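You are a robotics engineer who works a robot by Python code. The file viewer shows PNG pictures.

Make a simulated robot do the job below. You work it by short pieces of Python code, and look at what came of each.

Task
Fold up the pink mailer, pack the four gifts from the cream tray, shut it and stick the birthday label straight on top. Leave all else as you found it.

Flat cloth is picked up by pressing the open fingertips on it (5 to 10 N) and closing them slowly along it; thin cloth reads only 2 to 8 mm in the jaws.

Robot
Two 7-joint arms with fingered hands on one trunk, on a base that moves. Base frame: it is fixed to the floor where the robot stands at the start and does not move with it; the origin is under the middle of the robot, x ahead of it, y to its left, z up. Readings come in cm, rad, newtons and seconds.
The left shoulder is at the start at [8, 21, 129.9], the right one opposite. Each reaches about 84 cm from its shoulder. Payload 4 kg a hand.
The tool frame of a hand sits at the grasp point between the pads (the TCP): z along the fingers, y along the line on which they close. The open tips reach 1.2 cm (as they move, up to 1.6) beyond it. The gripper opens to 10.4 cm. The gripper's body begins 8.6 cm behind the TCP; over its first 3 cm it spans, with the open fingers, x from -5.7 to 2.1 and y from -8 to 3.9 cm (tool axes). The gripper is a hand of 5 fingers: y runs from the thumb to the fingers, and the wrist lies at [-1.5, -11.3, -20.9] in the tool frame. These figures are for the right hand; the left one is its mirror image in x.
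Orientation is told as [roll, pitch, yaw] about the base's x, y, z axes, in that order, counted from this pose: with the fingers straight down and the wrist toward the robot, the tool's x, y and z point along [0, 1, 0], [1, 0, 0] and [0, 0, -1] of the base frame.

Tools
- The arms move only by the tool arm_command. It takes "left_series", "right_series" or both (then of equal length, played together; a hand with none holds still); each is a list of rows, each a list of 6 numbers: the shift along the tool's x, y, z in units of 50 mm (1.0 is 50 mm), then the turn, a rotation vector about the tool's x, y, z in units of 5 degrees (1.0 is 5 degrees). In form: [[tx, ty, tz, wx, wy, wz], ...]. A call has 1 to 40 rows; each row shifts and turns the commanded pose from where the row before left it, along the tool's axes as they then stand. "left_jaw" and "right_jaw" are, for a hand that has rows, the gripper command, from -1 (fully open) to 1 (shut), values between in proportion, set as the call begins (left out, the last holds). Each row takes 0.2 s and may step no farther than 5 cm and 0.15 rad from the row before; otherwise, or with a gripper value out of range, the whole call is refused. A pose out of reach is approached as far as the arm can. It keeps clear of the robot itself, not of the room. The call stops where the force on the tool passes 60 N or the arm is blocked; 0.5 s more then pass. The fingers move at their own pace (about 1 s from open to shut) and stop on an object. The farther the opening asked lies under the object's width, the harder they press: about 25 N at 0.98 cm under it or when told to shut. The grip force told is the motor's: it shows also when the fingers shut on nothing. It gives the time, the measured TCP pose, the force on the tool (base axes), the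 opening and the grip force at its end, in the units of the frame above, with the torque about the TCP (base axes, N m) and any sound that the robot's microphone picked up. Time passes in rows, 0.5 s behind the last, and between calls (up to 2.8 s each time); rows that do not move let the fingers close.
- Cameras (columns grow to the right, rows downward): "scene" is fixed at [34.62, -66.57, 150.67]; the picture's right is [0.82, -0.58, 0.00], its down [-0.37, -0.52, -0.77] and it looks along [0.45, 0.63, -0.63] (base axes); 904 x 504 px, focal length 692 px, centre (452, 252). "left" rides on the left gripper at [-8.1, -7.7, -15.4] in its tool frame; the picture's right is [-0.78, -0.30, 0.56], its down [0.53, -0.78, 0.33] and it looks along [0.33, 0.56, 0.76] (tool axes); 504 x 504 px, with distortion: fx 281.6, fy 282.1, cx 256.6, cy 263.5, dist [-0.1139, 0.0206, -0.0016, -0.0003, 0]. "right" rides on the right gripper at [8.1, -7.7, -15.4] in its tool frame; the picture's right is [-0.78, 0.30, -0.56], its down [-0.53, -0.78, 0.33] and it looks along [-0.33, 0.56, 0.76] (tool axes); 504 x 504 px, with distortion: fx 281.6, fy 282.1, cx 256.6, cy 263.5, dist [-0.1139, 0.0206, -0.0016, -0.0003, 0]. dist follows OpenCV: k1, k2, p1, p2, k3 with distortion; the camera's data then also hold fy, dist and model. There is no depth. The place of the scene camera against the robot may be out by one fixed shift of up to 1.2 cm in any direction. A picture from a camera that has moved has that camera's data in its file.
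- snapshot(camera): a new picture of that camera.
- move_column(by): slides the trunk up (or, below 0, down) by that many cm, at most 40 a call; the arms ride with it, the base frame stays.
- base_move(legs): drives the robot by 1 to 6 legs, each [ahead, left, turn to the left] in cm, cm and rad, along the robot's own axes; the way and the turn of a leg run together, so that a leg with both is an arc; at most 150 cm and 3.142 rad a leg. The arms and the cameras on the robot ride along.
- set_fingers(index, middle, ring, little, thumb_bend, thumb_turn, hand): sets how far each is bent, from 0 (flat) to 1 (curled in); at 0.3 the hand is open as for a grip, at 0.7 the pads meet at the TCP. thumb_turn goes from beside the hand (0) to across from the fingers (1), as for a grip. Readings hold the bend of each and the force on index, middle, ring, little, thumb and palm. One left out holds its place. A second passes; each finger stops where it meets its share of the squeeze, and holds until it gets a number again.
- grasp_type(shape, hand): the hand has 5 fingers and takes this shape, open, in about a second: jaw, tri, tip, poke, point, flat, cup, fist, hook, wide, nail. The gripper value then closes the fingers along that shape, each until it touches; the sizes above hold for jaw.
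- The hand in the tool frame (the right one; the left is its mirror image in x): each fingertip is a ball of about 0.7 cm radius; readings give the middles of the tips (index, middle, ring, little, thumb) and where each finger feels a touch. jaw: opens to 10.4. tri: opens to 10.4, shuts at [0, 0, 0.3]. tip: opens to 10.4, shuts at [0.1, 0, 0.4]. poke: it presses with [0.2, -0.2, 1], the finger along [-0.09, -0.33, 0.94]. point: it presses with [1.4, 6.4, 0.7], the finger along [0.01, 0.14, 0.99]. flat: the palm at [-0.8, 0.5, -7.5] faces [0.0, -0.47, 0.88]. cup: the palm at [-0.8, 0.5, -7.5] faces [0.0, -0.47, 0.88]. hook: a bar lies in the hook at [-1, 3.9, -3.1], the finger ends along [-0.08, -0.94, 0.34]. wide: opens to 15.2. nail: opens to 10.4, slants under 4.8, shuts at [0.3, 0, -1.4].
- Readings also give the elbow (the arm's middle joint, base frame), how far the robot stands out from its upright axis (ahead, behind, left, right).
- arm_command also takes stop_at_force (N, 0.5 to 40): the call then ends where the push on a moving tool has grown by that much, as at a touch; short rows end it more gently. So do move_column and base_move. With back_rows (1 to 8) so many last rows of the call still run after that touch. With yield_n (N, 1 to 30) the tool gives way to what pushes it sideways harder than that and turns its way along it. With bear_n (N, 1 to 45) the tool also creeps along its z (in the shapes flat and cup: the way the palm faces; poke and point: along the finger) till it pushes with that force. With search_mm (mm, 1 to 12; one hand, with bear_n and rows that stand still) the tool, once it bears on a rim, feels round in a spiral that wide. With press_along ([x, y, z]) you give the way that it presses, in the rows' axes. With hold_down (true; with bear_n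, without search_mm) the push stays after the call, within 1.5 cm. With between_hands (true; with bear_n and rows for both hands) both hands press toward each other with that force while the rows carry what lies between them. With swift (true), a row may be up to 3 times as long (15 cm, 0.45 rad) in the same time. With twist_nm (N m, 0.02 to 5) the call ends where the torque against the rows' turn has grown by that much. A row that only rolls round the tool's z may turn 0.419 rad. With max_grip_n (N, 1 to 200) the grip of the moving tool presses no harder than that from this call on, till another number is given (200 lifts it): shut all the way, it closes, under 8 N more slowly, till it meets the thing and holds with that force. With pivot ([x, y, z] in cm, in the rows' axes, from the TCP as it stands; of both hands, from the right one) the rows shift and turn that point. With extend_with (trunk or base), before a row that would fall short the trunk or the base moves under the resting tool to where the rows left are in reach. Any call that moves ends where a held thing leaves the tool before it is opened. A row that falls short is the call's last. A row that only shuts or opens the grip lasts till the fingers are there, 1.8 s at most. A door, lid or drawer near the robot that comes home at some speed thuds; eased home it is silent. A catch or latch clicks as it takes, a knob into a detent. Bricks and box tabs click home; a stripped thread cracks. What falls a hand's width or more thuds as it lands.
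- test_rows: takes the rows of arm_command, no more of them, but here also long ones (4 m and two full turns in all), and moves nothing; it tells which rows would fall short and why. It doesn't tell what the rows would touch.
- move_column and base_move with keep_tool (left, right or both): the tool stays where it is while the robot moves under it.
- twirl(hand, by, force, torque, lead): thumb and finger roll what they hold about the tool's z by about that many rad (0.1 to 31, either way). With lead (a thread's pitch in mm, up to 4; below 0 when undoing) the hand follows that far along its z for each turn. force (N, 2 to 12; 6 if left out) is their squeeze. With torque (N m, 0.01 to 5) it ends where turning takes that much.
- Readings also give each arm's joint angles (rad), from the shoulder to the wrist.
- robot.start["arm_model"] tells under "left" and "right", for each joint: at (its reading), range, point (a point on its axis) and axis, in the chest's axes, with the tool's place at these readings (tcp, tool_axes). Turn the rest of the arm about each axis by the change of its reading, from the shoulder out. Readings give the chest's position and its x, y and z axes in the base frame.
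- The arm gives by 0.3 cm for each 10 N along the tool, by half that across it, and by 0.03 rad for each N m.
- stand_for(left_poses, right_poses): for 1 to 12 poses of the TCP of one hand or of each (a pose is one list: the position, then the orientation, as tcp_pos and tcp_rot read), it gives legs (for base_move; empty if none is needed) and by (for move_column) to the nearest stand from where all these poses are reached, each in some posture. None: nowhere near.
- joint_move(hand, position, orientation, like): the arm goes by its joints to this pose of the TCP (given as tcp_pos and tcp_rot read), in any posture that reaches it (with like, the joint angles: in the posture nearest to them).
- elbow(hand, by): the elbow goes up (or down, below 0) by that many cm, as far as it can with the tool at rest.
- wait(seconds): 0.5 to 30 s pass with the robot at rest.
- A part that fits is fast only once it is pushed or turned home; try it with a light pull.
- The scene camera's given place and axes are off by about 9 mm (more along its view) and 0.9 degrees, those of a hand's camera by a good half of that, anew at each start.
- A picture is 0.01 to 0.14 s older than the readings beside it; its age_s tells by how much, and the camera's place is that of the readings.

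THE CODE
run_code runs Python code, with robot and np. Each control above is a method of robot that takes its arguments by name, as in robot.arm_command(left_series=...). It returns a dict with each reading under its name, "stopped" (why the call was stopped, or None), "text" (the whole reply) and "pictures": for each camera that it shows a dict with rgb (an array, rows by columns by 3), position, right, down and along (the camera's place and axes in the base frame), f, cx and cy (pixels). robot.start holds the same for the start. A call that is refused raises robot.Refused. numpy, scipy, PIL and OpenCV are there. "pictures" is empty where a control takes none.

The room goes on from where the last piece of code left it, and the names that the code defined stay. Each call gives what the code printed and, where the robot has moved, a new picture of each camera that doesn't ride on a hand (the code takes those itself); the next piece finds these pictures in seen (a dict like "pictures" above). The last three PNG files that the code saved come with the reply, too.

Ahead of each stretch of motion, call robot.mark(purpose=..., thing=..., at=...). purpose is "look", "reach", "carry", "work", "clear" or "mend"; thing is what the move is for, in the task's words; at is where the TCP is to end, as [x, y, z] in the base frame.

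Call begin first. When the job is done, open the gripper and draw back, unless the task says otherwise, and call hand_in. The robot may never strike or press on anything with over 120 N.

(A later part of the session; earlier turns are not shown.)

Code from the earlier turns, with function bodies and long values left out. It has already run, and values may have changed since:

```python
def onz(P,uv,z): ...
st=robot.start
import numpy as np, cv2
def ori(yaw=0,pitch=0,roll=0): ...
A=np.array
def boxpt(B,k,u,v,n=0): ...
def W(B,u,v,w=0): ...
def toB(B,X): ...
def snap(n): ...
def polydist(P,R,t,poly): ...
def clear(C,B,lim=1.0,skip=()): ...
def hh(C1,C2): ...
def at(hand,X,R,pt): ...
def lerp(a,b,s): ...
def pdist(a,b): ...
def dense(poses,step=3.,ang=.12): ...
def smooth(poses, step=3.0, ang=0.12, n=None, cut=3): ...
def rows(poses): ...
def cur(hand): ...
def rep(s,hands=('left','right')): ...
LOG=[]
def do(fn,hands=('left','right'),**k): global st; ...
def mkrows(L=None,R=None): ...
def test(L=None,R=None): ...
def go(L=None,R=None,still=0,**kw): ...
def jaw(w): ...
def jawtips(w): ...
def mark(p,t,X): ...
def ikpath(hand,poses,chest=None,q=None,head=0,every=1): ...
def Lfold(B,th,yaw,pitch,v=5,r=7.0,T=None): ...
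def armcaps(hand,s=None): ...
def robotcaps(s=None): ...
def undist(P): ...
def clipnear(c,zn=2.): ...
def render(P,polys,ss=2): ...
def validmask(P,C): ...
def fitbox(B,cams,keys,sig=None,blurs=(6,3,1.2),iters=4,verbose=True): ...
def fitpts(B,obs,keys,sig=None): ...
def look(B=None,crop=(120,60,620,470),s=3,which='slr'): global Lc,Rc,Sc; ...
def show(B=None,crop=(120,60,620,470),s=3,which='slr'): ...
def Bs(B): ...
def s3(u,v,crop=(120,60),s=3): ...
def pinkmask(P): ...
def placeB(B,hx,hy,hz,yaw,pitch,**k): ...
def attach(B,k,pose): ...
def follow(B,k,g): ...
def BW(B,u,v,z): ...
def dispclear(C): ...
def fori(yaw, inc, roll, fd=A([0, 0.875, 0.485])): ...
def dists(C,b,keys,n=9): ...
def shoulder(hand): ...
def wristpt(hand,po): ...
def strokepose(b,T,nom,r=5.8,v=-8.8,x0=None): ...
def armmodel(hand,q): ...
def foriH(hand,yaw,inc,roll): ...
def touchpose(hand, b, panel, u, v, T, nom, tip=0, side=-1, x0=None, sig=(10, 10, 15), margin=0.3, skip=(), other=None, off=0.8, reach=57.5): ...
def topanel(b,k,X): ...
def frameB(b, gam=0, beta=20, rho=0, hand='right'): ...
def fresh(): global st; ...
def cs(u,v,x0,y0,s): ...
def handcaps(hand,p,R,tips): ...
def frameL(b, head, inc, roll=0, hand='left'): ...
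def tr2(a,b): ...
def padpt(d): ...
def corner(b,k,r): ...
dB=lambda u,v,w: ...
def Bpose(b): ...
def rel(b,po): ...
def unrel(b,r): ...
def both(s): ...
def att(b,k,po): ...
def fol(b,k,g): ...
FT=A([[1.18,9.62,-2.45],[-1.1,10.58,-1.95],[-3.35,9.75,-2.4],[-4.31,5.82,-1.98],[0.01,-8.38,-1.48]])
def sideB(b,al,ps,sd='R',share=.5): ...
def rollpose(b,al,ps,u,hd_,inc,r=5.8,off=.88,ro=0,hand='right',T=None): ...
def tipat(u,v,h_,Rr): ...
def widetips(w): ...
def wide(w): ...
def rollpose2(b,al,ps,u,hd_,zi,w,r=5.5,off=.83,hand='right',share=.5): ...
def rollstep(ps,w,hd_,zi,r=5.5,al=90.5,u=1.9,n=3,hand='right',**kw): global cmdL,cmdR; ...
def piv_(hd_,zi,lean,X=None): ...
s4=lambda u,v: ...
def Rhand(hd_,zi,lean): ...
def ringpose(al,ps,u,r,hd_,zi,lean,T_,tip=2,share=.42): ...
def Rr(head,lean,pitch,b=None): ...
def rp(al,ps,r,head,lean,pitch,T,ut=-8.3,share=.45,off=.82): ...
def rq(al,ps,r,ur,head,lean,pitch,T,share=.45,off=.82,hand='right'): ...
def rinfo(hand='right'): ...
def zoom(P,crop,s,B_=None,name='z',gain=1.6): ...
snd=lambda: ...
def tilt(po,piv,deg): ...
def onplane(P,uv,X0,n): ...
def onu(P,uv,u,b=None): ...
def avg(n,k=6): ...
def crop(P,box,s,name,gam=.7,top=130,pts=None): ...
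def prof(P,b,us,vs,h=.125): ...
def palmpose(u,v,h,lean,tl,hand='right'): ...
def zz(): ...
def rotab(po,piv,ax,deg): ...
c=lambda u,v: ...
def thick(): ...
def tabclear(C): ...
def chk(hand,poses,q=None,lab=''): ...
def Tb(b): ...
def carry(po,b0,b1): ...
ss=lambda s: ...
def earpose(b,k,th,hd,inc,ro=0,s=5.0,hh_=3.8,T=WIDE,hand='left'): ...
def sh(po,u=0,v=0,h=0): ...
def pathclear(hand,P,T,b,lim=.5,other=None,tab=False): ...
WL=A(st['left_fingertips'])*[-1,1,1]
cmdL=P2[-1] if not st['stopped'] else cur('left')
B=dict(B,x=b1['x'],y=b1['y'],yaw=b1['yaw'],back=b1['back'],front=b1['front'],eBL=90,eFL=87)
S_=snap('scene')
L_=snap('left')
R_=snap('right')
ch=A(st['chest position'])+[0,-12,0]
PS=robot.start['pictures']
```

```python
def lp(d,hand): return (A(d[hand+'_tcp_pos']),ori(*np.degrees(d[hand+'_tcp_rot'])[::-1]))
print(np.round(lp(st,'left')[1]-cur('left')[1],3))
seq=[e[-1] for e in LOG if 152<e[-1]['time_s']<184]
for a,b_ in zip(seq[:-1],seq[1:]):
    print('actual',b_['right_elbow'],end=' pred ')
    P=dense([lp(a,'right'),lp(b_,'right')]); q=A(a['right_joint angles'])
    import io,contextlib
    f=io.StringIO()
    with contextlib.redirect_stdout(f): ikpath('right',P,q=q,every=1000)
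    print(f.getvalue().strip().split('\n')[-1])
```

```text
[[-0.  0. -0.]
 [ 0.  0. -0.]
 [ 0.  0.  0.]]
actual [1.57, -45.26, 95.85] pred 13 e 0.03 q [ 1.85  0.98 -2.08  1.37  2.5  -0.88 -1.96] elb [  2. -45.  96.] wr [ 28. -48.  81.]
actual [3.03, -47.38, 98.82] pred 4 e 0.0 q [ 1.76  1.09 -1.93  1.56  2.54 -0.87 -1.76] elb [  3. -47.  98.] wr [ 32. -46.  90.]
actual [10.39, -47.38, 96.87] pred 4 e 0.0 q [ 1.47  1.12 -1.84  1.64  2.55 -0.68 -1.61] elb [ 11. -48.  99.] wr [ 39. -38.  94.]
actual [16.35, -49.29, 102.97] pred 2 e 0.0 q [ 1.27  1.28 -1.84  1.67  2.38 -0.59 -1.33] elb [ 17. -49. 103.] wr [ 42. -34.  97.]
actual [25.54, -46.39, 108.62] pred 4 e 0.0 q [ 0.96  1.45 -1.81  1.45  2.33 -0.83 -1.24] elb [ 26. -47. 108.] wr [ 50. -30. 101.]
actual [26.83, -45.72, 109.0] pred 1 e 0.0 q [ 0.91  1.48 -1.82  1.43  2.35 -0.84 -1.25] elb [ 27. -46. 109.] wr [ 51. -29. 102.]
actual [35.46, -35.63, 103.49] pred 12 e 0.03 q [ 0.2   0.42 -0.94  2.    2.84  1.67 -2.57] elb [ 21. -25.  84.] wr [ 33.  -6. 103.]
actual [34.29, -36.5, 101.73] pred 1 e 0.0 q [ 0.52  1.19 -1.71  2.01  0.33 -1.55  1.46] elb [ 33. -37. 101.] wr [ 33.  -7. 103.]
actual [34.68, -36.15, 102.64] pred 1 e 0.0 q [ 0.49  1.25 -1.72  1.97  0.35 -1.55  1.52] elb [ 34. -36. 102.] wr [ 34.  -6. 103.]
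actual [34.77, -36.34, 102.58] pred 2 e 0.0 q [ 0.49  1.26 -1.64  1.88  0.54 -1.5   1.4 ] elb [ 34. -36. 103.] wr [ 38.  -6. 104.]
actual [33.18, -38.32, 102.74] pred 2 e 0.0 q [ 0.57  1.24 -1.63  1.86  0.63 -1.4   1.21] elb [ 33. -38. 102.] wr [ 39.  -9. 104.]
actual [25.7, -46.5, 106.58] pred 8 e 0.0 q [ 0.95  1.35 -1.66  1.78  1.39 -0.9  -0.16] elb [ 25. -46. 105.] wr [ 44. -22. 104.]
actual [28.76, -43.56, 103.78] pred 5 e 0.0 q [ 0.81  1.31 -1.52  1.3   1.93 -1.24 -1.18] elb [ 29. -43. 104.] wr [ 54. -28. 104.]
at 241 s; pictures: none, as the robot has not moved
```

```python
import re
def ikp(hand,P,q=None,chest=None):
    f=io.StringIO()
    with contextlib.redirect_stdout(f): qq=ikpath(hand,P,q=A(st[hand+'_joint angles']) if q is None else q,chest=chest,every=1)
    out=[]
    for l in f.getvalue().strip().split('\n'):
        n=[float(x) for x in re.findall(r'-?\d+\.?\d*',l)]
        if len(n)>=15: out.append(n[1:15])
    return A(out)
def iks(hand,P,q=None,chest=None,n=6):
    o=ikp(hand,P,q,chest)
    for i in sorted(set(list(range(0,len(o),max(1,len(o)//n)))+[len(o)-1])): print(' ',i,'e',o[i,0],'q',o[i,1:8],'elb',o[i,8:11],'wr',o[i,11:14])
    print('  max err',o[:,0].max(),'elb y',o[:,9].min(),o[:,9].max(),'elb z',o[:,10].min(),'q6',o[:,6].min(),'q4',o[:,4].min(),o[:,4].max(),'q5',o[:,5].min(),o[:,5].max(),'q7',o[:,7].min(),o[:,7].max())
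    return o[-1,1:8]
KA=[(0,0,-4.6,46,-4),(10,0,-4.4,46,-4),(30,0,-3.5,49,-5),(60,0,-1.5,55,-7),(89,0,0.5,60,-10)]
KB=[(90,25,1,62,-4),(90,50,1.2,63,1)]
under=rollpose(B,0,0,-4.6,46,-4,off=1.6,hand='left')[1]
pre=sh(under,-4,0,-.3)
up1=sh(cmdL,1.6,2.2,4.5)
def tippose(u,v,h,hd,inc,T): return at('left',W(B,u,v,h),fori(B['yaw']-hd,inc,0),T[1])
KP=[cmdL,sh(cmdL,-.5),sh(cmdL,.3,.5,1.5),up1,tippose(-5,15,11,75,25,WL),tippose(-9.5,23,6,55,8,WL),tippose(-10.3,25.5,.5,46,-2,WL),pre]
P3=smooth(KP[1:],step=3.2,ang=.14); P3=[cmdL]+P3
print(len(P3),pathclear('left',P3[4:],WL,dict(B,eFL=87),1.5,tab=True))
q=iks('left',P3)
PA=dense([pre,under]+[rollpose(B,*a,hand='left')[1] for a in KA+KB]); q=iks('left',PA,q)
PB=dense([PA[-1]]+[rollpose2(B,90,ps,1.0,hd,zi,w,hand='left')[1] for ps,w,hd,zi in [(70,14.5,70,70),(90,12,76,78),(115,9,82,84),(140,7,87,88)]]); q=iks('left',PB,q)
```

```text
16 {'eFL': (1.2, 'idx3', 0), 'edge': (5.85, 'lit3', 11), 'iL': (1.42, 'ring3', 9)}
  0 e 0.01 q [ 0.46  1.02 -1.12  1.49  1.23 -1.63 -0.76] elb [32. 34. 95.] wr [ 50.  13. 106.]
  2 e 0.0 q [ 0.48  1.06 -1.12  1.5   1.27 -1.64 -0.75] elb [32. 34. 96.] wr [ 50.  13. 107.]
  4 e 0.0 q [ 0.63  1.05 -1.06  1.6   1.34 -1.66 -0.71] elb [30. 37. 96.] wr [ 49.  19. 110.]
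  6 e 0.0 q [ 0.88  0.84 -1.01  1.81  1.3  -1.64 -0.66] elb [23. 39. 91.] wr [ 44.  26. 108.]
  8 e 0.02 q [ 1.23  0.48 -1.06  1.99  1.19 -1.64 -0.79] elb [13. 34. 84.] wr [ 36.  31. 103.]
  10 e 0.0 q [ 1.62 -0.06 -0.95  2.05  0.99 -1.84 -1.21] elb [ 9. 18. 82.] wr [29. 35. 96.]
  12 e 0.02 q [ 1.65 -0.33 -0.62  1.92  0.95 -1.86 -1.62] elb [10. 10. 84.] wr [24. 36. 88.]
  14 e 0.0 q [ 1.68 -0.32 -0.54  1.71  1.   -1.8  -1.81] elb [10. 10. 84.] wr [23. 37. 81.]
  15 e 0.02 q [ 1.69 -0.3  -0.54  1.66  1.01 -1.79 -1.84] elb [10. 10. 83.] wr [23. 38. 80.]
  max err 0.02 elb y 9.0 39.0 elb z 82.0 q6 -1.88 q4 1.49 2.05 q5 0.95 1.34 q7 -1.84 -0.66
  0 e 0.0 q [ 1.69 -0.3  -0.54  1.66  1.01 -1.79 -1.84] elb [10. 10. 83.] wr [23. 38. 80.]
  2 e 0.0 q [ 1.72 -0.22 -0.73  1.6   1.06 -1.65 -1.74] elb [10. 13. 82.] wr [27. 38. 81.]
  4 e 0.0 q [ 1.71 -0.22 -0.76  1.7   1.07 -1.68 -1.64] elb [10. 13. 82.] wr [27. 38. 84.]
  6 e 0.0 q [ 1.71 -0.14 -0.89  1.79  1.14 -1.67 -1.46] elb [ 9. 16. 82.] wr [29. 38. 88.]
  8 e 0.01 q [ 1.71 -0.02 -1.09  1.83  1.23 -1.56 -1.3 ] elb [ 9. 19. 81.] wr [32. 36. 91.]
  10 e 0.0 q [ 1.68  0.2  -1.35  1.83  1.38 -1.3  -1.16] elb [ 8. 26. 82.] wr [35. 33. 93.]
  12 e 0.01 q [ 1.48  0.45 -1.48  1.79  1.55 -0.99 -1.09] elb [ 9. 34. 84.] wr [38. 30. 93.]
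  14 e 0.0 q [ 1.17  0.71 -1.47  1.82  1.39 -0.87 -0.72] elb [16. 40. 89.] wr [41. 25. 97.]
  max err 0.03 elb y 10.0 40.0 elb z 81.0 q6 -1.79 q4 1.6 1.84 q5 1.01 1.55 q7 -1.84 -0.72
  0 e 0.0 q [ 1.17  0.7  -1.47  1.82  1.39 -0.87 -0.72] elb [16. 40. 88.] wr [41. 25. 97.]
  1 e 0.01 q [ 1.04  0.81 -1.42  1.77  1.41 -0.91 -0.65] elb [19. 41. 91.] wr [43. 24. 99.]
  2 e 0.0 q [ 0.93  0.91 -1.37  1.72  1.45 -0.96 -0.62] elb [23. 41. 93.] wr [ 45.  22. 101.]
  3 e 0.0 q [ 0.84  0.99 -1.35  1.66  1.48 -1.01 -0.61] elb [25. 41. 95.] wr [ 47.  21. 103.]
  4 e 0.0 q [ 0.76  1.06 -1.34  1.6   1.51 -1.06 -0.61] elb [28. 40. 96.] wr [ 48.  20. 104.]
  5 e 0.0 q [ 0.7   1.1  -1.33  1.54  1.54 -1.09 -0.64] elb [29. 39. 97.] wr [ 50.  19. 104.]
  6 e 0.0 q [ 0.63  1.14 -1.34  1.47  1.56 -1.13 -0.68] elb [31. 38. 98.] wr [ 51.  17. 104.]
  7 e 0.0 q [ 0.57  1.16 -1.35  1.37  1.59 -1.18 -0.78] elb [32. 37. 99.] wr [ 53.  16. 104.]
  max err 0.01 elb y 37.0 41.0 elb z 88.0 q6 -1.18 q4 1.37 1.82 q5 1.39 1.59 q7 -0.78 -0.61
at 241 s; pictures: none, as the robot has not moved
```

```python
def rollL(b,al,ps,u,hd,inc,r=5.8,T=FT,off=.85):
    bb=sideB(b,al,ps,'L'); R=fori(b['yaw']-hd,inc,0); m=A([-1,1,1])
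    o=boxpt(bb,'iL',u,19.9+r,0); en=boxpt(bb,'iL',u,19.9+r,1)-o
    p=o-en*off-R@(T[1]*m)
    pen=max([(p+R@(t*m)-o)@en+off for t in T[:3]])
    return bb,(p-en*pen,R)
for hds in [(44,44,44,46,48,50,52),(40,40,40,40,42,44,46)]:
    KA=[(0,0,-4.6,hds[0],-4),(10,0,-4.4,hds[1],-4),(30,0,-3.5,hds[2],-5),(60,0,-1.5,hds[3],-7),(89,0,0.5,hds[4],-10),(90,25,1,hds[5],-4),(90,50,1.2,hds[6],2)]
    under=rollL(B,0,0,-4.6,hds[0],-4,off=1.6)[1]; pre=sh(under,-4,0,-.3)
    KP=[cmdL,sh(cmdL,-.5),sh(cmdL,.3,.5,1.5),sh(tippose(-3,9,9.5,82,40,WL)),tippose(-5,15,11,60,25,WL),tippose(-9.5,23,6,48,8,WL),tippose(-10.3,25.5,.5,hds[0],-2,WL),pre]
    P3=[cmdL]+smooth(KP[1:],step=3.2,ang=.14)
    print(hds,len(P3),pathclear('left',P3[3:],WL,dict(B,eFL=87),1.5,tab=True))
    q=iks('left',P3,n=3)
    for a in KA:
        b,po=rollL(B,*a); print('   ',a,clear(handcaps('left',*po,FT),b,.4),np.round([topanel(b,'iL',po[0]+po[1]@(t*[-1,1,1]))-[0,19.9,0] for t in FT[:3]],1).tolist())
    PA=dense([pre,under]+[rollL(B,*a)[1] for a in KA]); q=iks('left',PA,q,n=3)
    PB=dense([PA[-1]]+[rollpose2(B,90,ps,1.0,hd,zi,w,hand='left')[1] for ps,w,hd,zi in [(70,14.5,hds[6]+5,72),(90,12,hds[6]+14,80),(115,9,76,86),(140,7,87,88)]]); q=iks('left',PB,q,n=3)
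```

```text
(44, 44, 44, 46, 48, 50, 52) 17 {'edge': (5.99, 'ring3', 13)}
  0 e 0.01 q [ 0.46  1.02 -1.12  1.49  1.23 -1.63 -0.76] elb [32. 34. 95.] wr [ 50.  13. 106.]
  5 e 0.0 q [ 0.72  0.94 -1.05  1.79  1.21 -1.64 -0.44] elb [27. 38. 93.] wr [ 44.  20. 110.]
  10 e 0.0 q [ 1.56 -0.08 -1.02  2.17  0.85 -1.79 -1.04] elb [ 8. 17. 82.] wr [29. 31. 99.]
  15 e 0.0 q [ 1.63 -0.35 -0.48  1.73  1.01 -1.77 -1.81] elb [10.  9. 84.] wr [22. 37. 81.]
  16 e 0.02 q [ 1.63 -0.33 -0.48  1.68  1.02 -1.76 -1.84] elb [10.  9. 84.] wr [22. 37. 80.]
  max err 0.03 elb y 8.0 38.0 elb z 82.0 q6 -1.84 q4 1.49 2.17 q5 0.85 1.27 q7 -1.84 -0.39
    (0, 0, -4.6, 44, -4) [('iL', 'mid2', 0.03)] [[-7.0, 4.9, -1.0], [-4.6, 5.8, -0.8], [-3.7, 8.1, -0.9]]
    (10, 0, -4.4, 44, -4) [('iL', 'idx3', 0.05)] [[-6.8, 4.9, -0.9], [-4.4, 5.8, -0.9], [-3.5, 8.0, -1.4]]
    (30, 0, -3.5, 44, -5) [('iL', 'idx3', 0.05)] [[-5.9, 5.0, -0.9], [-3.5, 5.8, -1.2], [-2.6, 7.7, -2.4]]
    (60, 0, -1.5, 46, -7) [('iL', 'idx3', 0.05)] [[-3.9, 5.3, -0.8], [-1.5, 5.8, -1.5], [-0.5, 6.8, -3.5]]
    (89, 0, 0.5, 48, -10) [('iL', 'idx3', 0.05)] [[-1.9, 5.6, -0.8], [0.5, 5.8, -1.6], [1.6, 5.7, -3.8]]
    (90, 25, 1, 50, -4) [('iL', 'idx3', 0.05)] [[-1.4, 6.0, -0.8], [1.0, 5.8, -1.5], [2.1, 4.8, -3.4]]
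    (90, 50, 1.2, 52, 2) [('iL', 'idx3', 0.05)] [[-1.3, 6.2, -0.8], [1.2, 5.8, -1.2], [2.4, 4.2, -2.6]]
  0 e 0.0 q [ 1.63 -0.33 -0.48  1.68  1.02 -1.76 -1.84] elb [10. 10. 84.] wr [22. 37. 80.]
  5 e 0.0 q [ 1.65 -0.25 -0.72  1.79  1.06 -1.66 -1.57] elb [10. 12. 83.] wr [27. 37. 86.]
  10 e 0.0 q [ 1.66 -0.25 -1.06  1.97  1.03 -1.51 -1.27] elb [ 9. 12. 83.] wr [31. 31. 93.]
  14 e 3.22 q [ 1.85 -0.53 -1.57  2.    0.52 -1.58 -1.17] elb [12.  6. 86.] wr [36. 20. 98.]
  max err 3.22 elb y 6.0 14.0 elb z 82.0 q6 -1.76 q4 1.63 2.0 q5 0.52 1.07 q7 -1.84 -1.04
  0 e 3.22 q [ 1.85 -0.53 -1.57  2.    0.52 -1.58 -1.17] elb [12.  6. 86.] wr [36. 20. 98.]
  3 e 11.26 q [ 1.85 -1.13 -1.57  1.89 -0.25 -1.82 -1.62] elb [16. -6. 99.] wr [ 40.  12. 103.]
  6 e 16.22 q [ 1.85 -1.13 -1.69  1.66 -0.48 -1.89 -1.76] elb [16. -6. 98.] wr [ 43.   5. 104.]
  8 e 19.72 q [ 1.85 -1.13 -1.68  1.55 -0.55 -1.94 -1.95] elb [16. -6. 99.] wr [ 44.   2. 102.]
  max err 19.72 elb y -6.0 6.0 elb z 86.0 q6 -1.94 q4 1.55 2.0 q5 -0.55 0.52 q7 -1.95 -1.17
(40, 40, 40, 40, 42, 44, 46) 17 {'edge': (6.15, 'ring3', 13)}
  0 e 0.01 q [ 0.46  1.02 -1.12  1.49  1.23 -1.63 -0.76] elb [32. 34. 95.] wr [ 50.  13. 106.]
  5 e 0.0 q [ 0.72  0.94 -1.05  1.79  1.21 -1.64 -0.44] elb [27. 38. 93.] wr [ 44.  20. 110.]
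  10 e 0.0 q [ 1.56 -0.08 -1.02  2.17  0.85 -1.79 -1.03] elb [ 8. 18. 82.] wr [29. 31. 99.]
  15 e 0.0 q [ 1.64 -0.42 -0.44  1.77  0.99 -1.74 -1.83] elb [10.  7. 85.] wr [21. 35. 81.]
  16 e 0.02 q [ 1.64 -0.41 -0.43  1.73  1.   -1.73 -1.86] elb [10.  7. 85.] wr [21. 35. 80.]
  max err 0.03 elb y 6.0 38.0 elb z 82.0 q6 -1.84 q4 1.49 2.17 q5 0.84 1.27 q7 -1.86 -0.39
    (0, 0, -4.6, 40, -4) [('iL', 'mid2', 0.03)] [[-6.9, 4.7, -1.0], [-4.6, 5.8, -0.8], [-3.9, 8.1, -0.9]]
    (10, 0, -4.4, 40, -4) [('iL', 'idx3', 0.04)] [[-6.7, 4.7, -0.9], [-4.4, 5.8, -0.9], [-3.7, 8.1, -1.4]]
    (30, 0, -3.5, 40, -5) [('iL', 'idx3', 0.05)] [[-5.8, 4.8, -0.9], [-3.5, 5.8, -1.3], [-2.8, 7.8, -2.5]]
    (60, 0, -1.5, 40, -7) [('iL', 'idx3', 0.05)] [[-3.8, 5.1, -0.8], [-1.5, 5.8, -1.7], [-0.8, 6.9, -3.8]]
    (89, 0, 0.5, 42, -10) [('iL', 'idx3', 0.05)] [[-1.8, 5.6, -0.8], [0.5, 5.8, -1.8], [1.3, 5.7, -4.1]]
    (90, 25, 1, 44, -4) [('iL', 'idx3', 0.05)] [[-1.4, 6.1, -0.8], [1.0, 5.8, -1.7], [1.9, 4.8, -3.7]]
    (90, 50, 1.2, 46, 2) [('iL', 'idx3', 0.05)] [[-1.2, 6.4, -0.8], [1.2, 5.8, -1.4], [2.2, 4.1, -2.8]]
  0 e 0.0 q [ 1.64 -0.41 -0.43  1.73  1.   -1.73 -1.86] elb [10.  7. 85.] wr [21. 35. 80.]
  5 e 0.0 q [ 1.66 -0.35 -0.67  1.84  1.01 -1.64 -1.6 ] elb [10.  9. 84.] wr [25. 35. 86.]
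  10 e 0.0 q [ 1.67 -0.47 -0.97  2.05  0.89 -1.53 -1.37] elb [10.  6. 85.] wr [29. 28. 92.]
  14 e 0.02 q [ 1.73 -0.45 -1.51  2.06  0.5  -1.43 -1.02] elb [10.  8. 84.] wr [34. 20. 98.]
  max err 0.02 elb y 4.0 9.0 elb z 84.0 q6 -1.73 q4 1.68 2.07 q5 0.5 1.01 q7 -1.86 -1.02
  0 e 0.01 q [ 1.73 -0.45 -1.51  2.06  0.5  -1.43 -1.02] elb [10.  8. 84.] wr [34. 20. 98.]
  3 e 7.38 q [ 1.85 -1.1  -1.57  1.93 -0.22 -1.72 -1.5 ] elb [15. -5. 98.] wr [ 39.  13. 103.]
  6 e 14.26 q [ 1.85 -1.13 -1.67  1.73 -0.43 -1.86 -1.68] elb [16. -6. 99.] wr [ 42.   7. 104.]
  9 e 19.72 q [ 1.85 -1.13 -1.68  1.55 -0.55 -1.94 -1.95] elb [16. -6. 99.] wr [ 44.   2. 102.]
  max err 19.72 elb y -6.0 8.0 elb z 84.0 q6 -1.94 q4 1.55 2.06 q5 -0.55 0.5 q7 -1.95 -1.02
at 241 s; pictures: none, as the robot has not moved
```

```python
under=rollL(B,0,0,-4.6,48,-4,off=1.6)[1]; pre=sh(under,-3.6,0,-.3)
KP=[cmdL,sh(cmdL,-.55),sh(cmdL,.2,.4,1.5),tippose(-3,8.5,9.5,78,38,WL),tippose(-6,13,11,56,22,WL),tippose(-10,21.5,6,48,6,WL),tippose(-10.3,25.3,.5,48,-2,WL),pre]
P3=[cmdL]+smooth(KP[1:],step=3.2,ang=.14)
print(len(P3),pathclear('left',P3[3:],WL,dict(B,eFL=87),1.5,tab=True,other=handcaps('right',*cur('right'),A(st['right_fingertips']))))
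q=iks('left',P3,n=4); test(L=P3)
print(tabclear(handcaps('left',*under,FT)))
```

```text
17 {'other': (4.6, 'ring3', 'mid1', 0), 'edge': (5.28, 'lit3', 13), 'iL': (1.27, 'ring3', 11)}
  0 e 0.01 q [ 0.46  1.02 -1.12  1.49  1.23 -1.63 -0.76] elb [32. 34. 95.] wr [ 50.  13. 106.]
  4 e 0.0 q [ 0.6   1.   -1.06  1.69  1.22 -1.64 -0.48] elb [29. 36. 94.] wr [ 47.  17. 110.]
  8 e 0.0 q [ 1.12  0.41 -1.12  2.18  0.9  -1.6  -0.43] elb [13. 32. 84.] wr [ 33.  24. 105.]
  12 e 0.01 q [ 1.5  -0.36 -0.57  2.06  0.93 -1.82 -1.49] elb [ 8.  9. 84.] wr [24. 34. 91.]
  16 e 0.03 q [ 1.55 -0.24 -0.49  1.63  1.07 -1.75 -1.8 ] elb [ 9. 12. 83.] wr [24. 38. 80.]
  max err 0.03 elb y 9.0 37.0 elb z 81.0 q6 -1.82 q4 1.49 2.22 q5 0.77 1.25 q7 -1.8 -0.32
TEST: every row is in reach
left fingertips at the last pose, as now bent (base frame): [[41.8, 18.0, 74.7], [43.0, 19.2, 74.6], [44.0, 20.4, 74.9], [44.1, 22.9, 76.4], [32.1, 28.1, 65.6]]
(0.8, 'ring3')
at 241 s; pictures: scene
```

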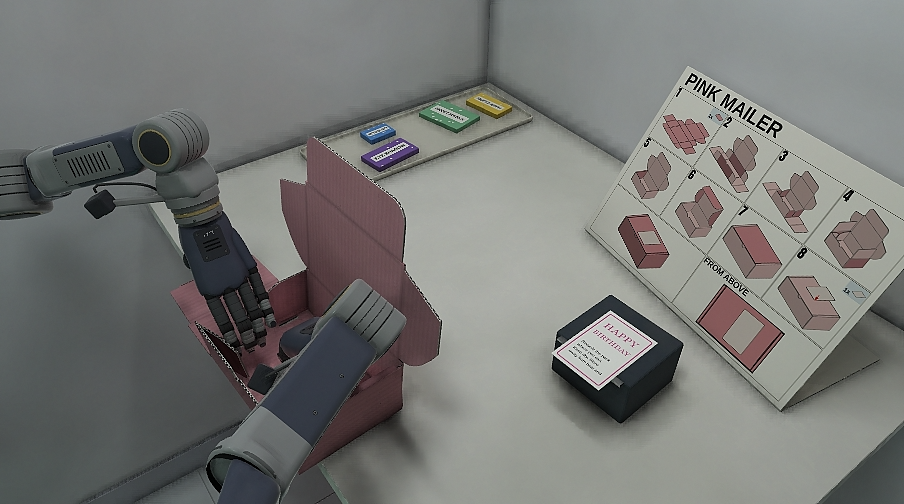

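```python
mark('reach','pink mailer left side flap',under[0])
go(L=P3); cmdL=P3[-1] if not st['stopped'] else cur('left'); print(st['stands out'],st['right_ft_force'],st['right_finger forces'])
if not st['stopped']:
    do('set_fingers',hands=('left',),hand='left',index=0,middle=0,ring=0,little=.3); print(st['left_fingertips'])
cams=[snap('scene'),snap('left'),snap('right')]
b1=fitbox(dict(B,eBL=90,eFL=88),cams,['x','y','yaw','back','front','eFL','eBL'],blurs=(3,2,1.2))
look(b1,crop=(150,200,480,490),s=4)
```

```text
t 245.4 stopped: None
  left p [37.75, 22.83, 68.81] rpy [  0.2 -33.1 -43.3] F [0.5, -0.6, 0.3] w 15.18 ff [0.0, 0.0, 0.0, 0.0, 0.0, 0.0] elb [8.56, 12.31, 82.44] q [ 1.5  -0.24 -0.43  1.64  1.08 -1.74 -1.8 ]
  > right_touch: [[0.95, 4.55, 1.03], [-1.09, 4.05, 1.17], -, -, [0.36, -4.89, 1.04]]
  > left joints allow a turn about the tool's z of: [4.014, -3.142]
  err left [ 0.03  0.04 -0.04] 0.7
[58.7, 27.0, 43.5, 46.6] [0.3, 0.2, 16.3] [3.8, 6.9, 0.0, 0.1, 5.3, 0.1]
t 246.6 stopped: None
  left p [37.75, 22.81, 68.84] rpy [  0.2 -33.1 -43.3] F [-0.2, 0.3, 0.2] w 16.56 ff [0.0, 0.0, 0.0, 0.0, 0.0, 0.0] elb [8.56, 12.31, 82.44] q [ 1.5  -0.24 -0.44  1.65  1.08 -1.74 -1.8 ]
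  > left_mean force: [0.11, 0.01, -0.02]
  > right_mean force: [0.71, -0.69, 15.64]
  > right_touch: [[0.93, 4.49, 1.17], [-1.11, 4.07, 1.07], -, -, [0.42, -4.93, 1.05]]
[[-1.18, 9.62, -2.4], [1.0, 8.78, -0.85], [3.19, 9.09, -1.99], [4.65, 6.67, -2.64], [-0.01, -8.41, -1.47]]
fit {'x': (54.21, 0.03), 'y': (-6.91, 0.02), 'yaw': (3.78, 0.09), 'back': (85.17, 0.14), 'front': (86.05, 0.55), 'eFL': (92.39, 3.3), 'eBL': (89.56, 20.3)} res 581.6
at 247 s; pictures: scene, s.png, l.png, r.png
```

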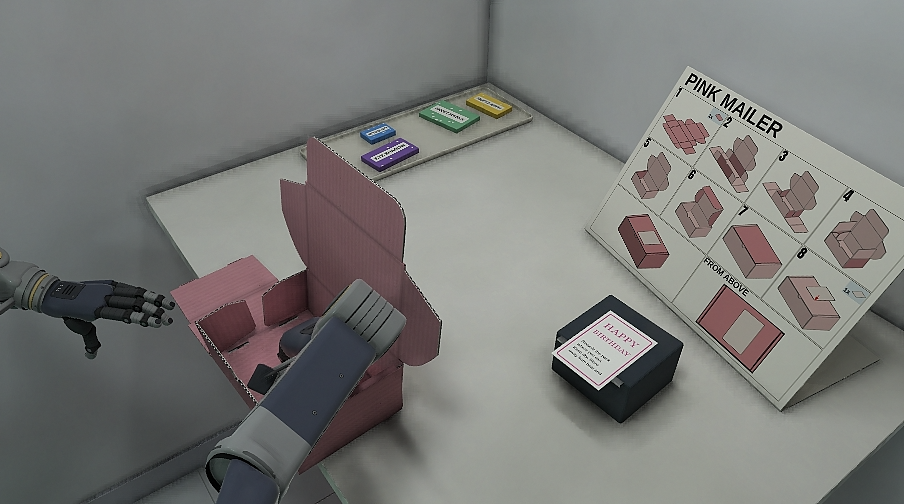

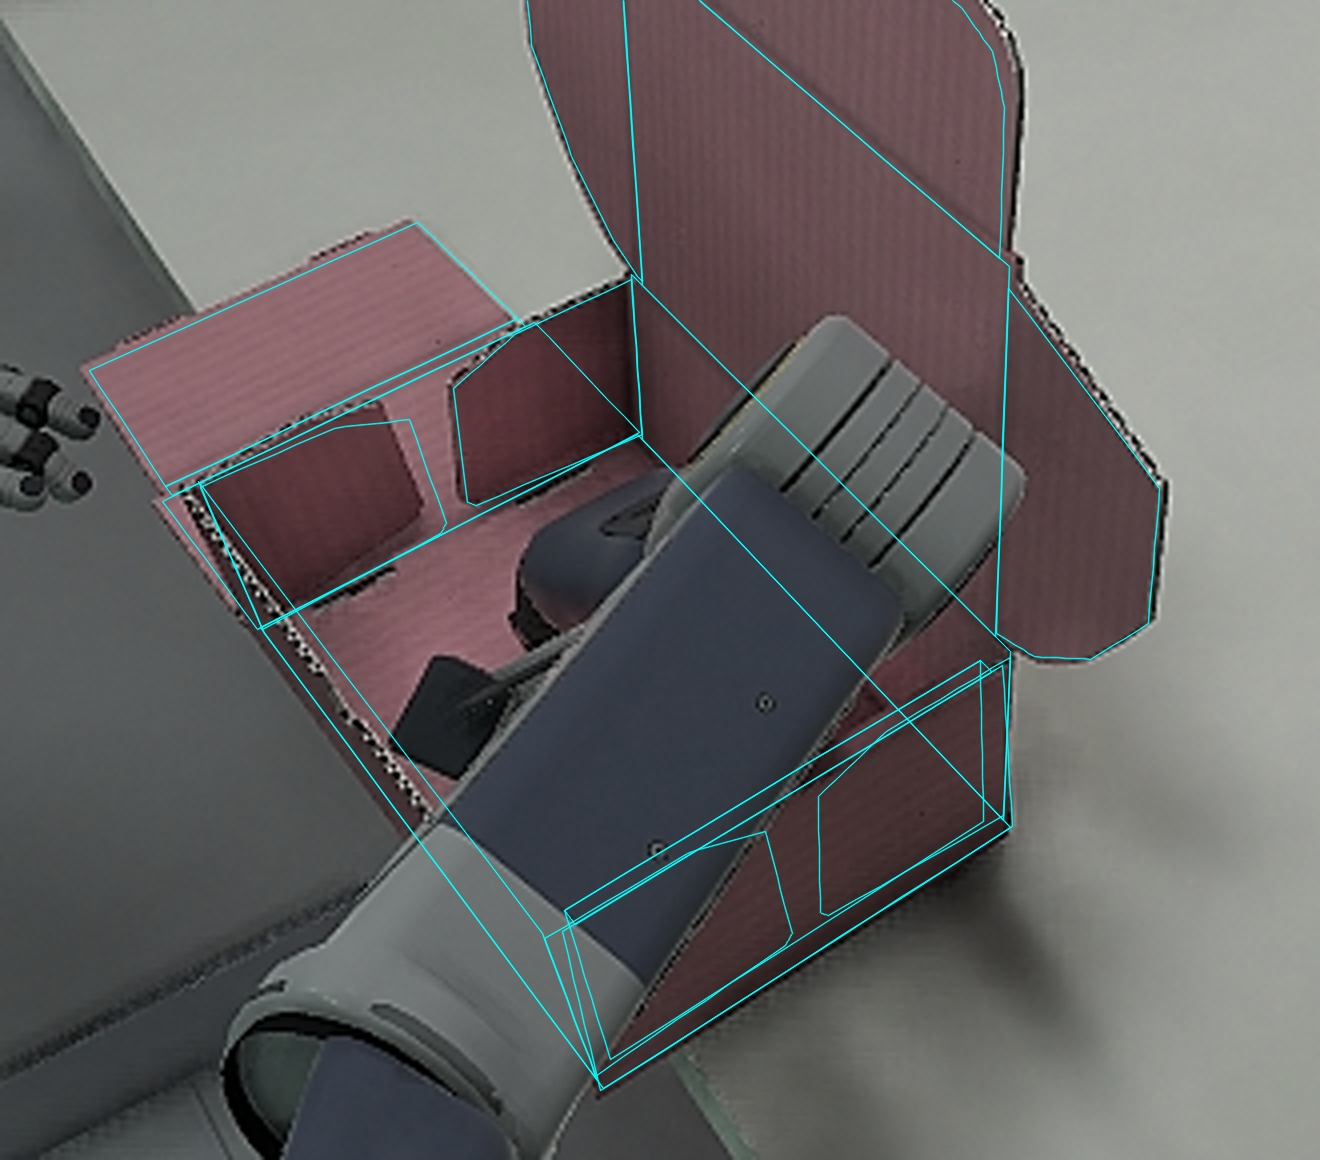

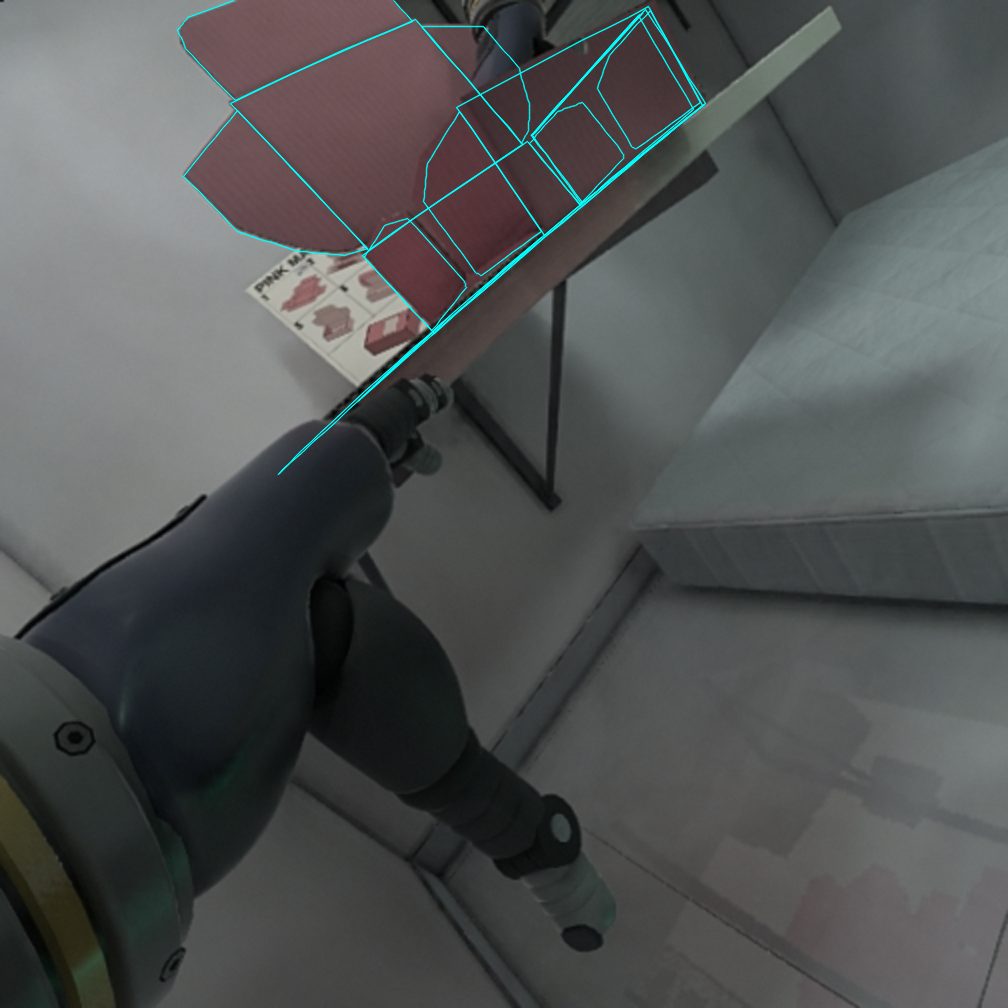

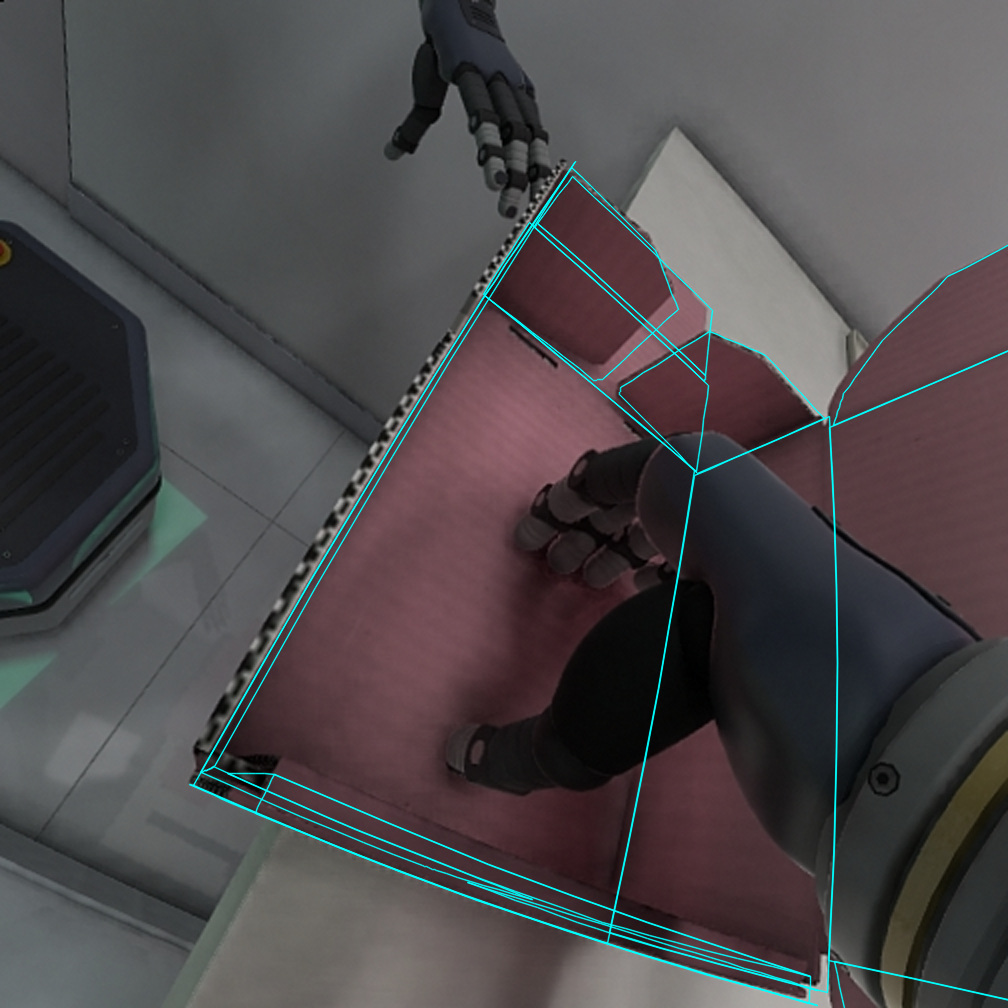

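```python
B=dict(B,x=54.15,y=-6.92,yaw=3.95,back=85.3,front=84,eBL=90,eFL=85)
KA=[(0,0,-4.4,48,-4),(10,0,-4.0,49,-4),(30,0,-2.8,51,-5),(60,0,-1.0,56,-7),(89,0,0.8,61,-10)]
under=rollL(B,0,0,-4.4,48,-4,off=1.5)[1]
print(tabclear(handcaps('left',*under,FT)))
PA=[cmdL,lerp(cmdL,under,.5)]+smooth([under]+[rollL(B,*a)[1] for a in KA],step=1.9,ang=.1,cut=2)
print(len(PA),[tabclear(handcaps('left',*p,FT)) for p in PA[:7]])
q=iks('left',PA,n=4); test(L=PA)
KB=[(90,25,1,63,-4),(90,50,1.2,64,2)]
PB=dense([PA[-1]]+[rollL(B,*a)[1] for a in KB]+[rollpose2(B,90,ps,1.0,hd,zi,w,hand='left')[1] for ps,w,hd,zi in [(70,14.5,70,70),(90,12,76,78),(115,9,82,84),(140,7,87,88)]]); q=iks('left',PB,q,n=5)
```

```text
(0.5, 'ring3')
17 [(4.39, 'ring3'), (2.45, 'ring3'), (0.5, 'ring3'), (0.42, 'ring3'), (0.76, 'ring3'), (1.17, 'lit3'), (1.77, 'lit3')]
  0 e 0.01 q [ 1.5  -0.23 -0.46  1.63  1.08 -1.73 -1.79] elb [ 9. 12. 83.] wr [24. 38. 80.]
  4 e 0.0 q [ 1.52 -0.11 -0.67  1.64  1.15 -1.62 -1.61] elb [ 9. 16. 82.] wr [28. 39. 83.]
  8 e 0.0 q [ 1.5   0.   -0.83  1.76  1.24 -1.57 -1.37] elb [ 9. 20. 81.] wr [31. 38. 89.]
  12 e 0.0 q [ 1.43  0.17 -1.05  1.79  1.35 -1.38 -1.19] elb [ 9. 25. 82.] wr [35. 34. 93.]
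  16 e 0.01 q [ 1.3   0.31 -1.18  1.76  1.45 -1.17 -1.12] elb [11. 30. 83.] wr [39. 30. 93.]
  max err 0.02 elb y 12.0 30.0 elb z 81.0 q6 -1.73 q4 1.57 1.8 q5 1.08 1.45 q7 -1.79 -1.12
TEST: every row is in reach
left fingertips at the last pose, as now bent (base frame): [[51.7, 5.5, 92.2], [53.7, 6.3, 90.4], [55.3, 7.9, 91.5], [55.2, 10.6, 90.5], [45.3, 17.3, 80.1]]
  0 e 0.0 q [ 1.3   0.31 -1.18  1.76  1.45 -1.17 -1.12] elb [11. 30. 83.] wr [39. 30. 93.]
  2 e 0.0 q [ 1.08  0.56 -1.26  1.8   1.3  -1.06 -0.76] elb [16. 36. 86.] wr [41. 25. 98.]
  4 e 0.0 q [ 0.87  0.78 -1.21  1.71  1.35 -1.1  -0.65] elb [22. 38. 90.] wr [ 45.  22. 101.]
  6 e 0.0 q [ 0.71  0.94 -1.19  1.59  1.4  -1.18 -0.63] elb [27. 38. 93.] wr [ 48.  20. 104.]
  8 e 0.0 q [ 0.59  1.04 -1.2   1.46  1.45 -1.24 -0.69] elb [30. 37. 96.] wr [ 51.  17. 104.]
  9 e 0.0 q [ 0.53  1.07 -1.22  1.36  1.48 -1.28 -0.79] elb [32. 36. 97.] wr [ 53.  16. 104.]
  max err 0.01 elb y 30.0 38.0 elb z 83.0 q6 -1.28 q4 1.36 1.8 q5 1.3 1.48 q7 -1.12 -0.63
at 247 s; pictures: scene
```

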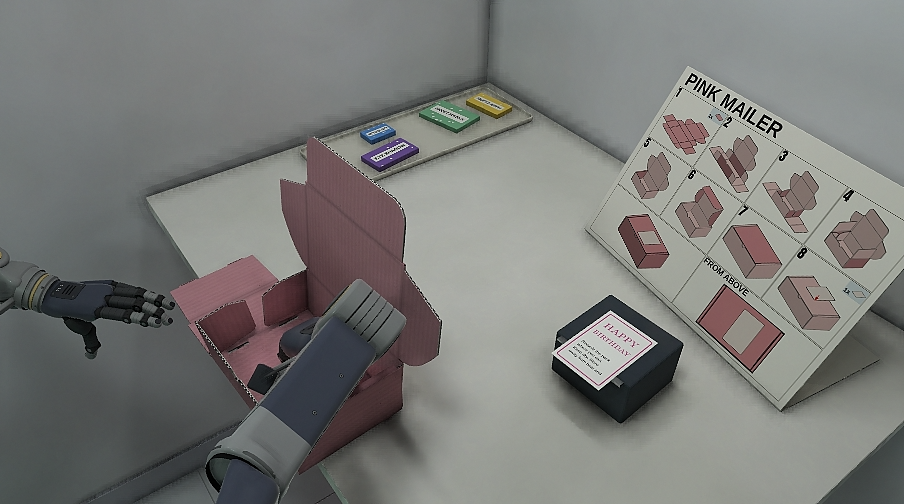

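```python
mark('work','pink mailer left outer wall',PA[-1][0])
i1=10
go(L=PA[:i1+1]); cmdL=PA[i1] if not st['stopped'] else cur('left'); rinfo('left'); print(st['right_ft_force'],st['right_finger forces'])
pm,Rm=cur('left'); X=toB(B,pm+Rm@A(st['left_fingertips'][0])); al=np.degrees(np.arctan2(X[2],X[1]-11.5)+.85/np.hypot(X[2],X[1]-11.5)); print(al)
look(sideB(B,al,0,'L'),crop=(150,180,480,490),s=4,which='sr')
```

```text
t 249.1 stopped: None
  left p [45.62, 18.75, 80.84] rpy [  0.1 -35.5 -50.6] F [-0.5, 0.4, 0.4] w 16.47 ff [1.0, 0.0, 0.1, 0.1, 0.0, 0.0] elb [8.98, 20.86, 81.19] q [ 1.27  0.04 -0.7   1.81  1.27 -1.53 -1.27]
  > left_touch: [[-1.6, 10.35, -2.3], -, -, -, -]
  > right_touch: [[1.02, 4.46, 1.05], [-1.05, 4.08, 1.1], -, -, [0.41, -4.93, 1.12]]
  > left joints allow a turn about the tool's z of: [2.967, -2.443]
  err left [-0.1   0.01  0.03] 0.3
left tips [[-1.0, 9.49, -2.35], [1.17, 10.75, -2.09], [3.22, 9.75, -2.36], [4.3, 5.63, -1.81], [-0.01, -8.41, -1.47]] ff [1.0, 0.0, 0.1, 0.1, 0.0, 0.0] grip 0.2
  box [[-3.9, 20.4, 10.1], [-1.4, 20.7, 10.6], [-0.3, 22.7, 10.3], [-1.2, 25.8, 7.4], [-11.2, 32.5, -1.0]] [-6.74 26.2   2.69]
[0.5, -0.9, 15.2] [4.3, 7.0, 0.0, 0.0, 4.4, 0.0]
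52.1572262391727
at 249 s; pictures: scene, s.png, r.png
```

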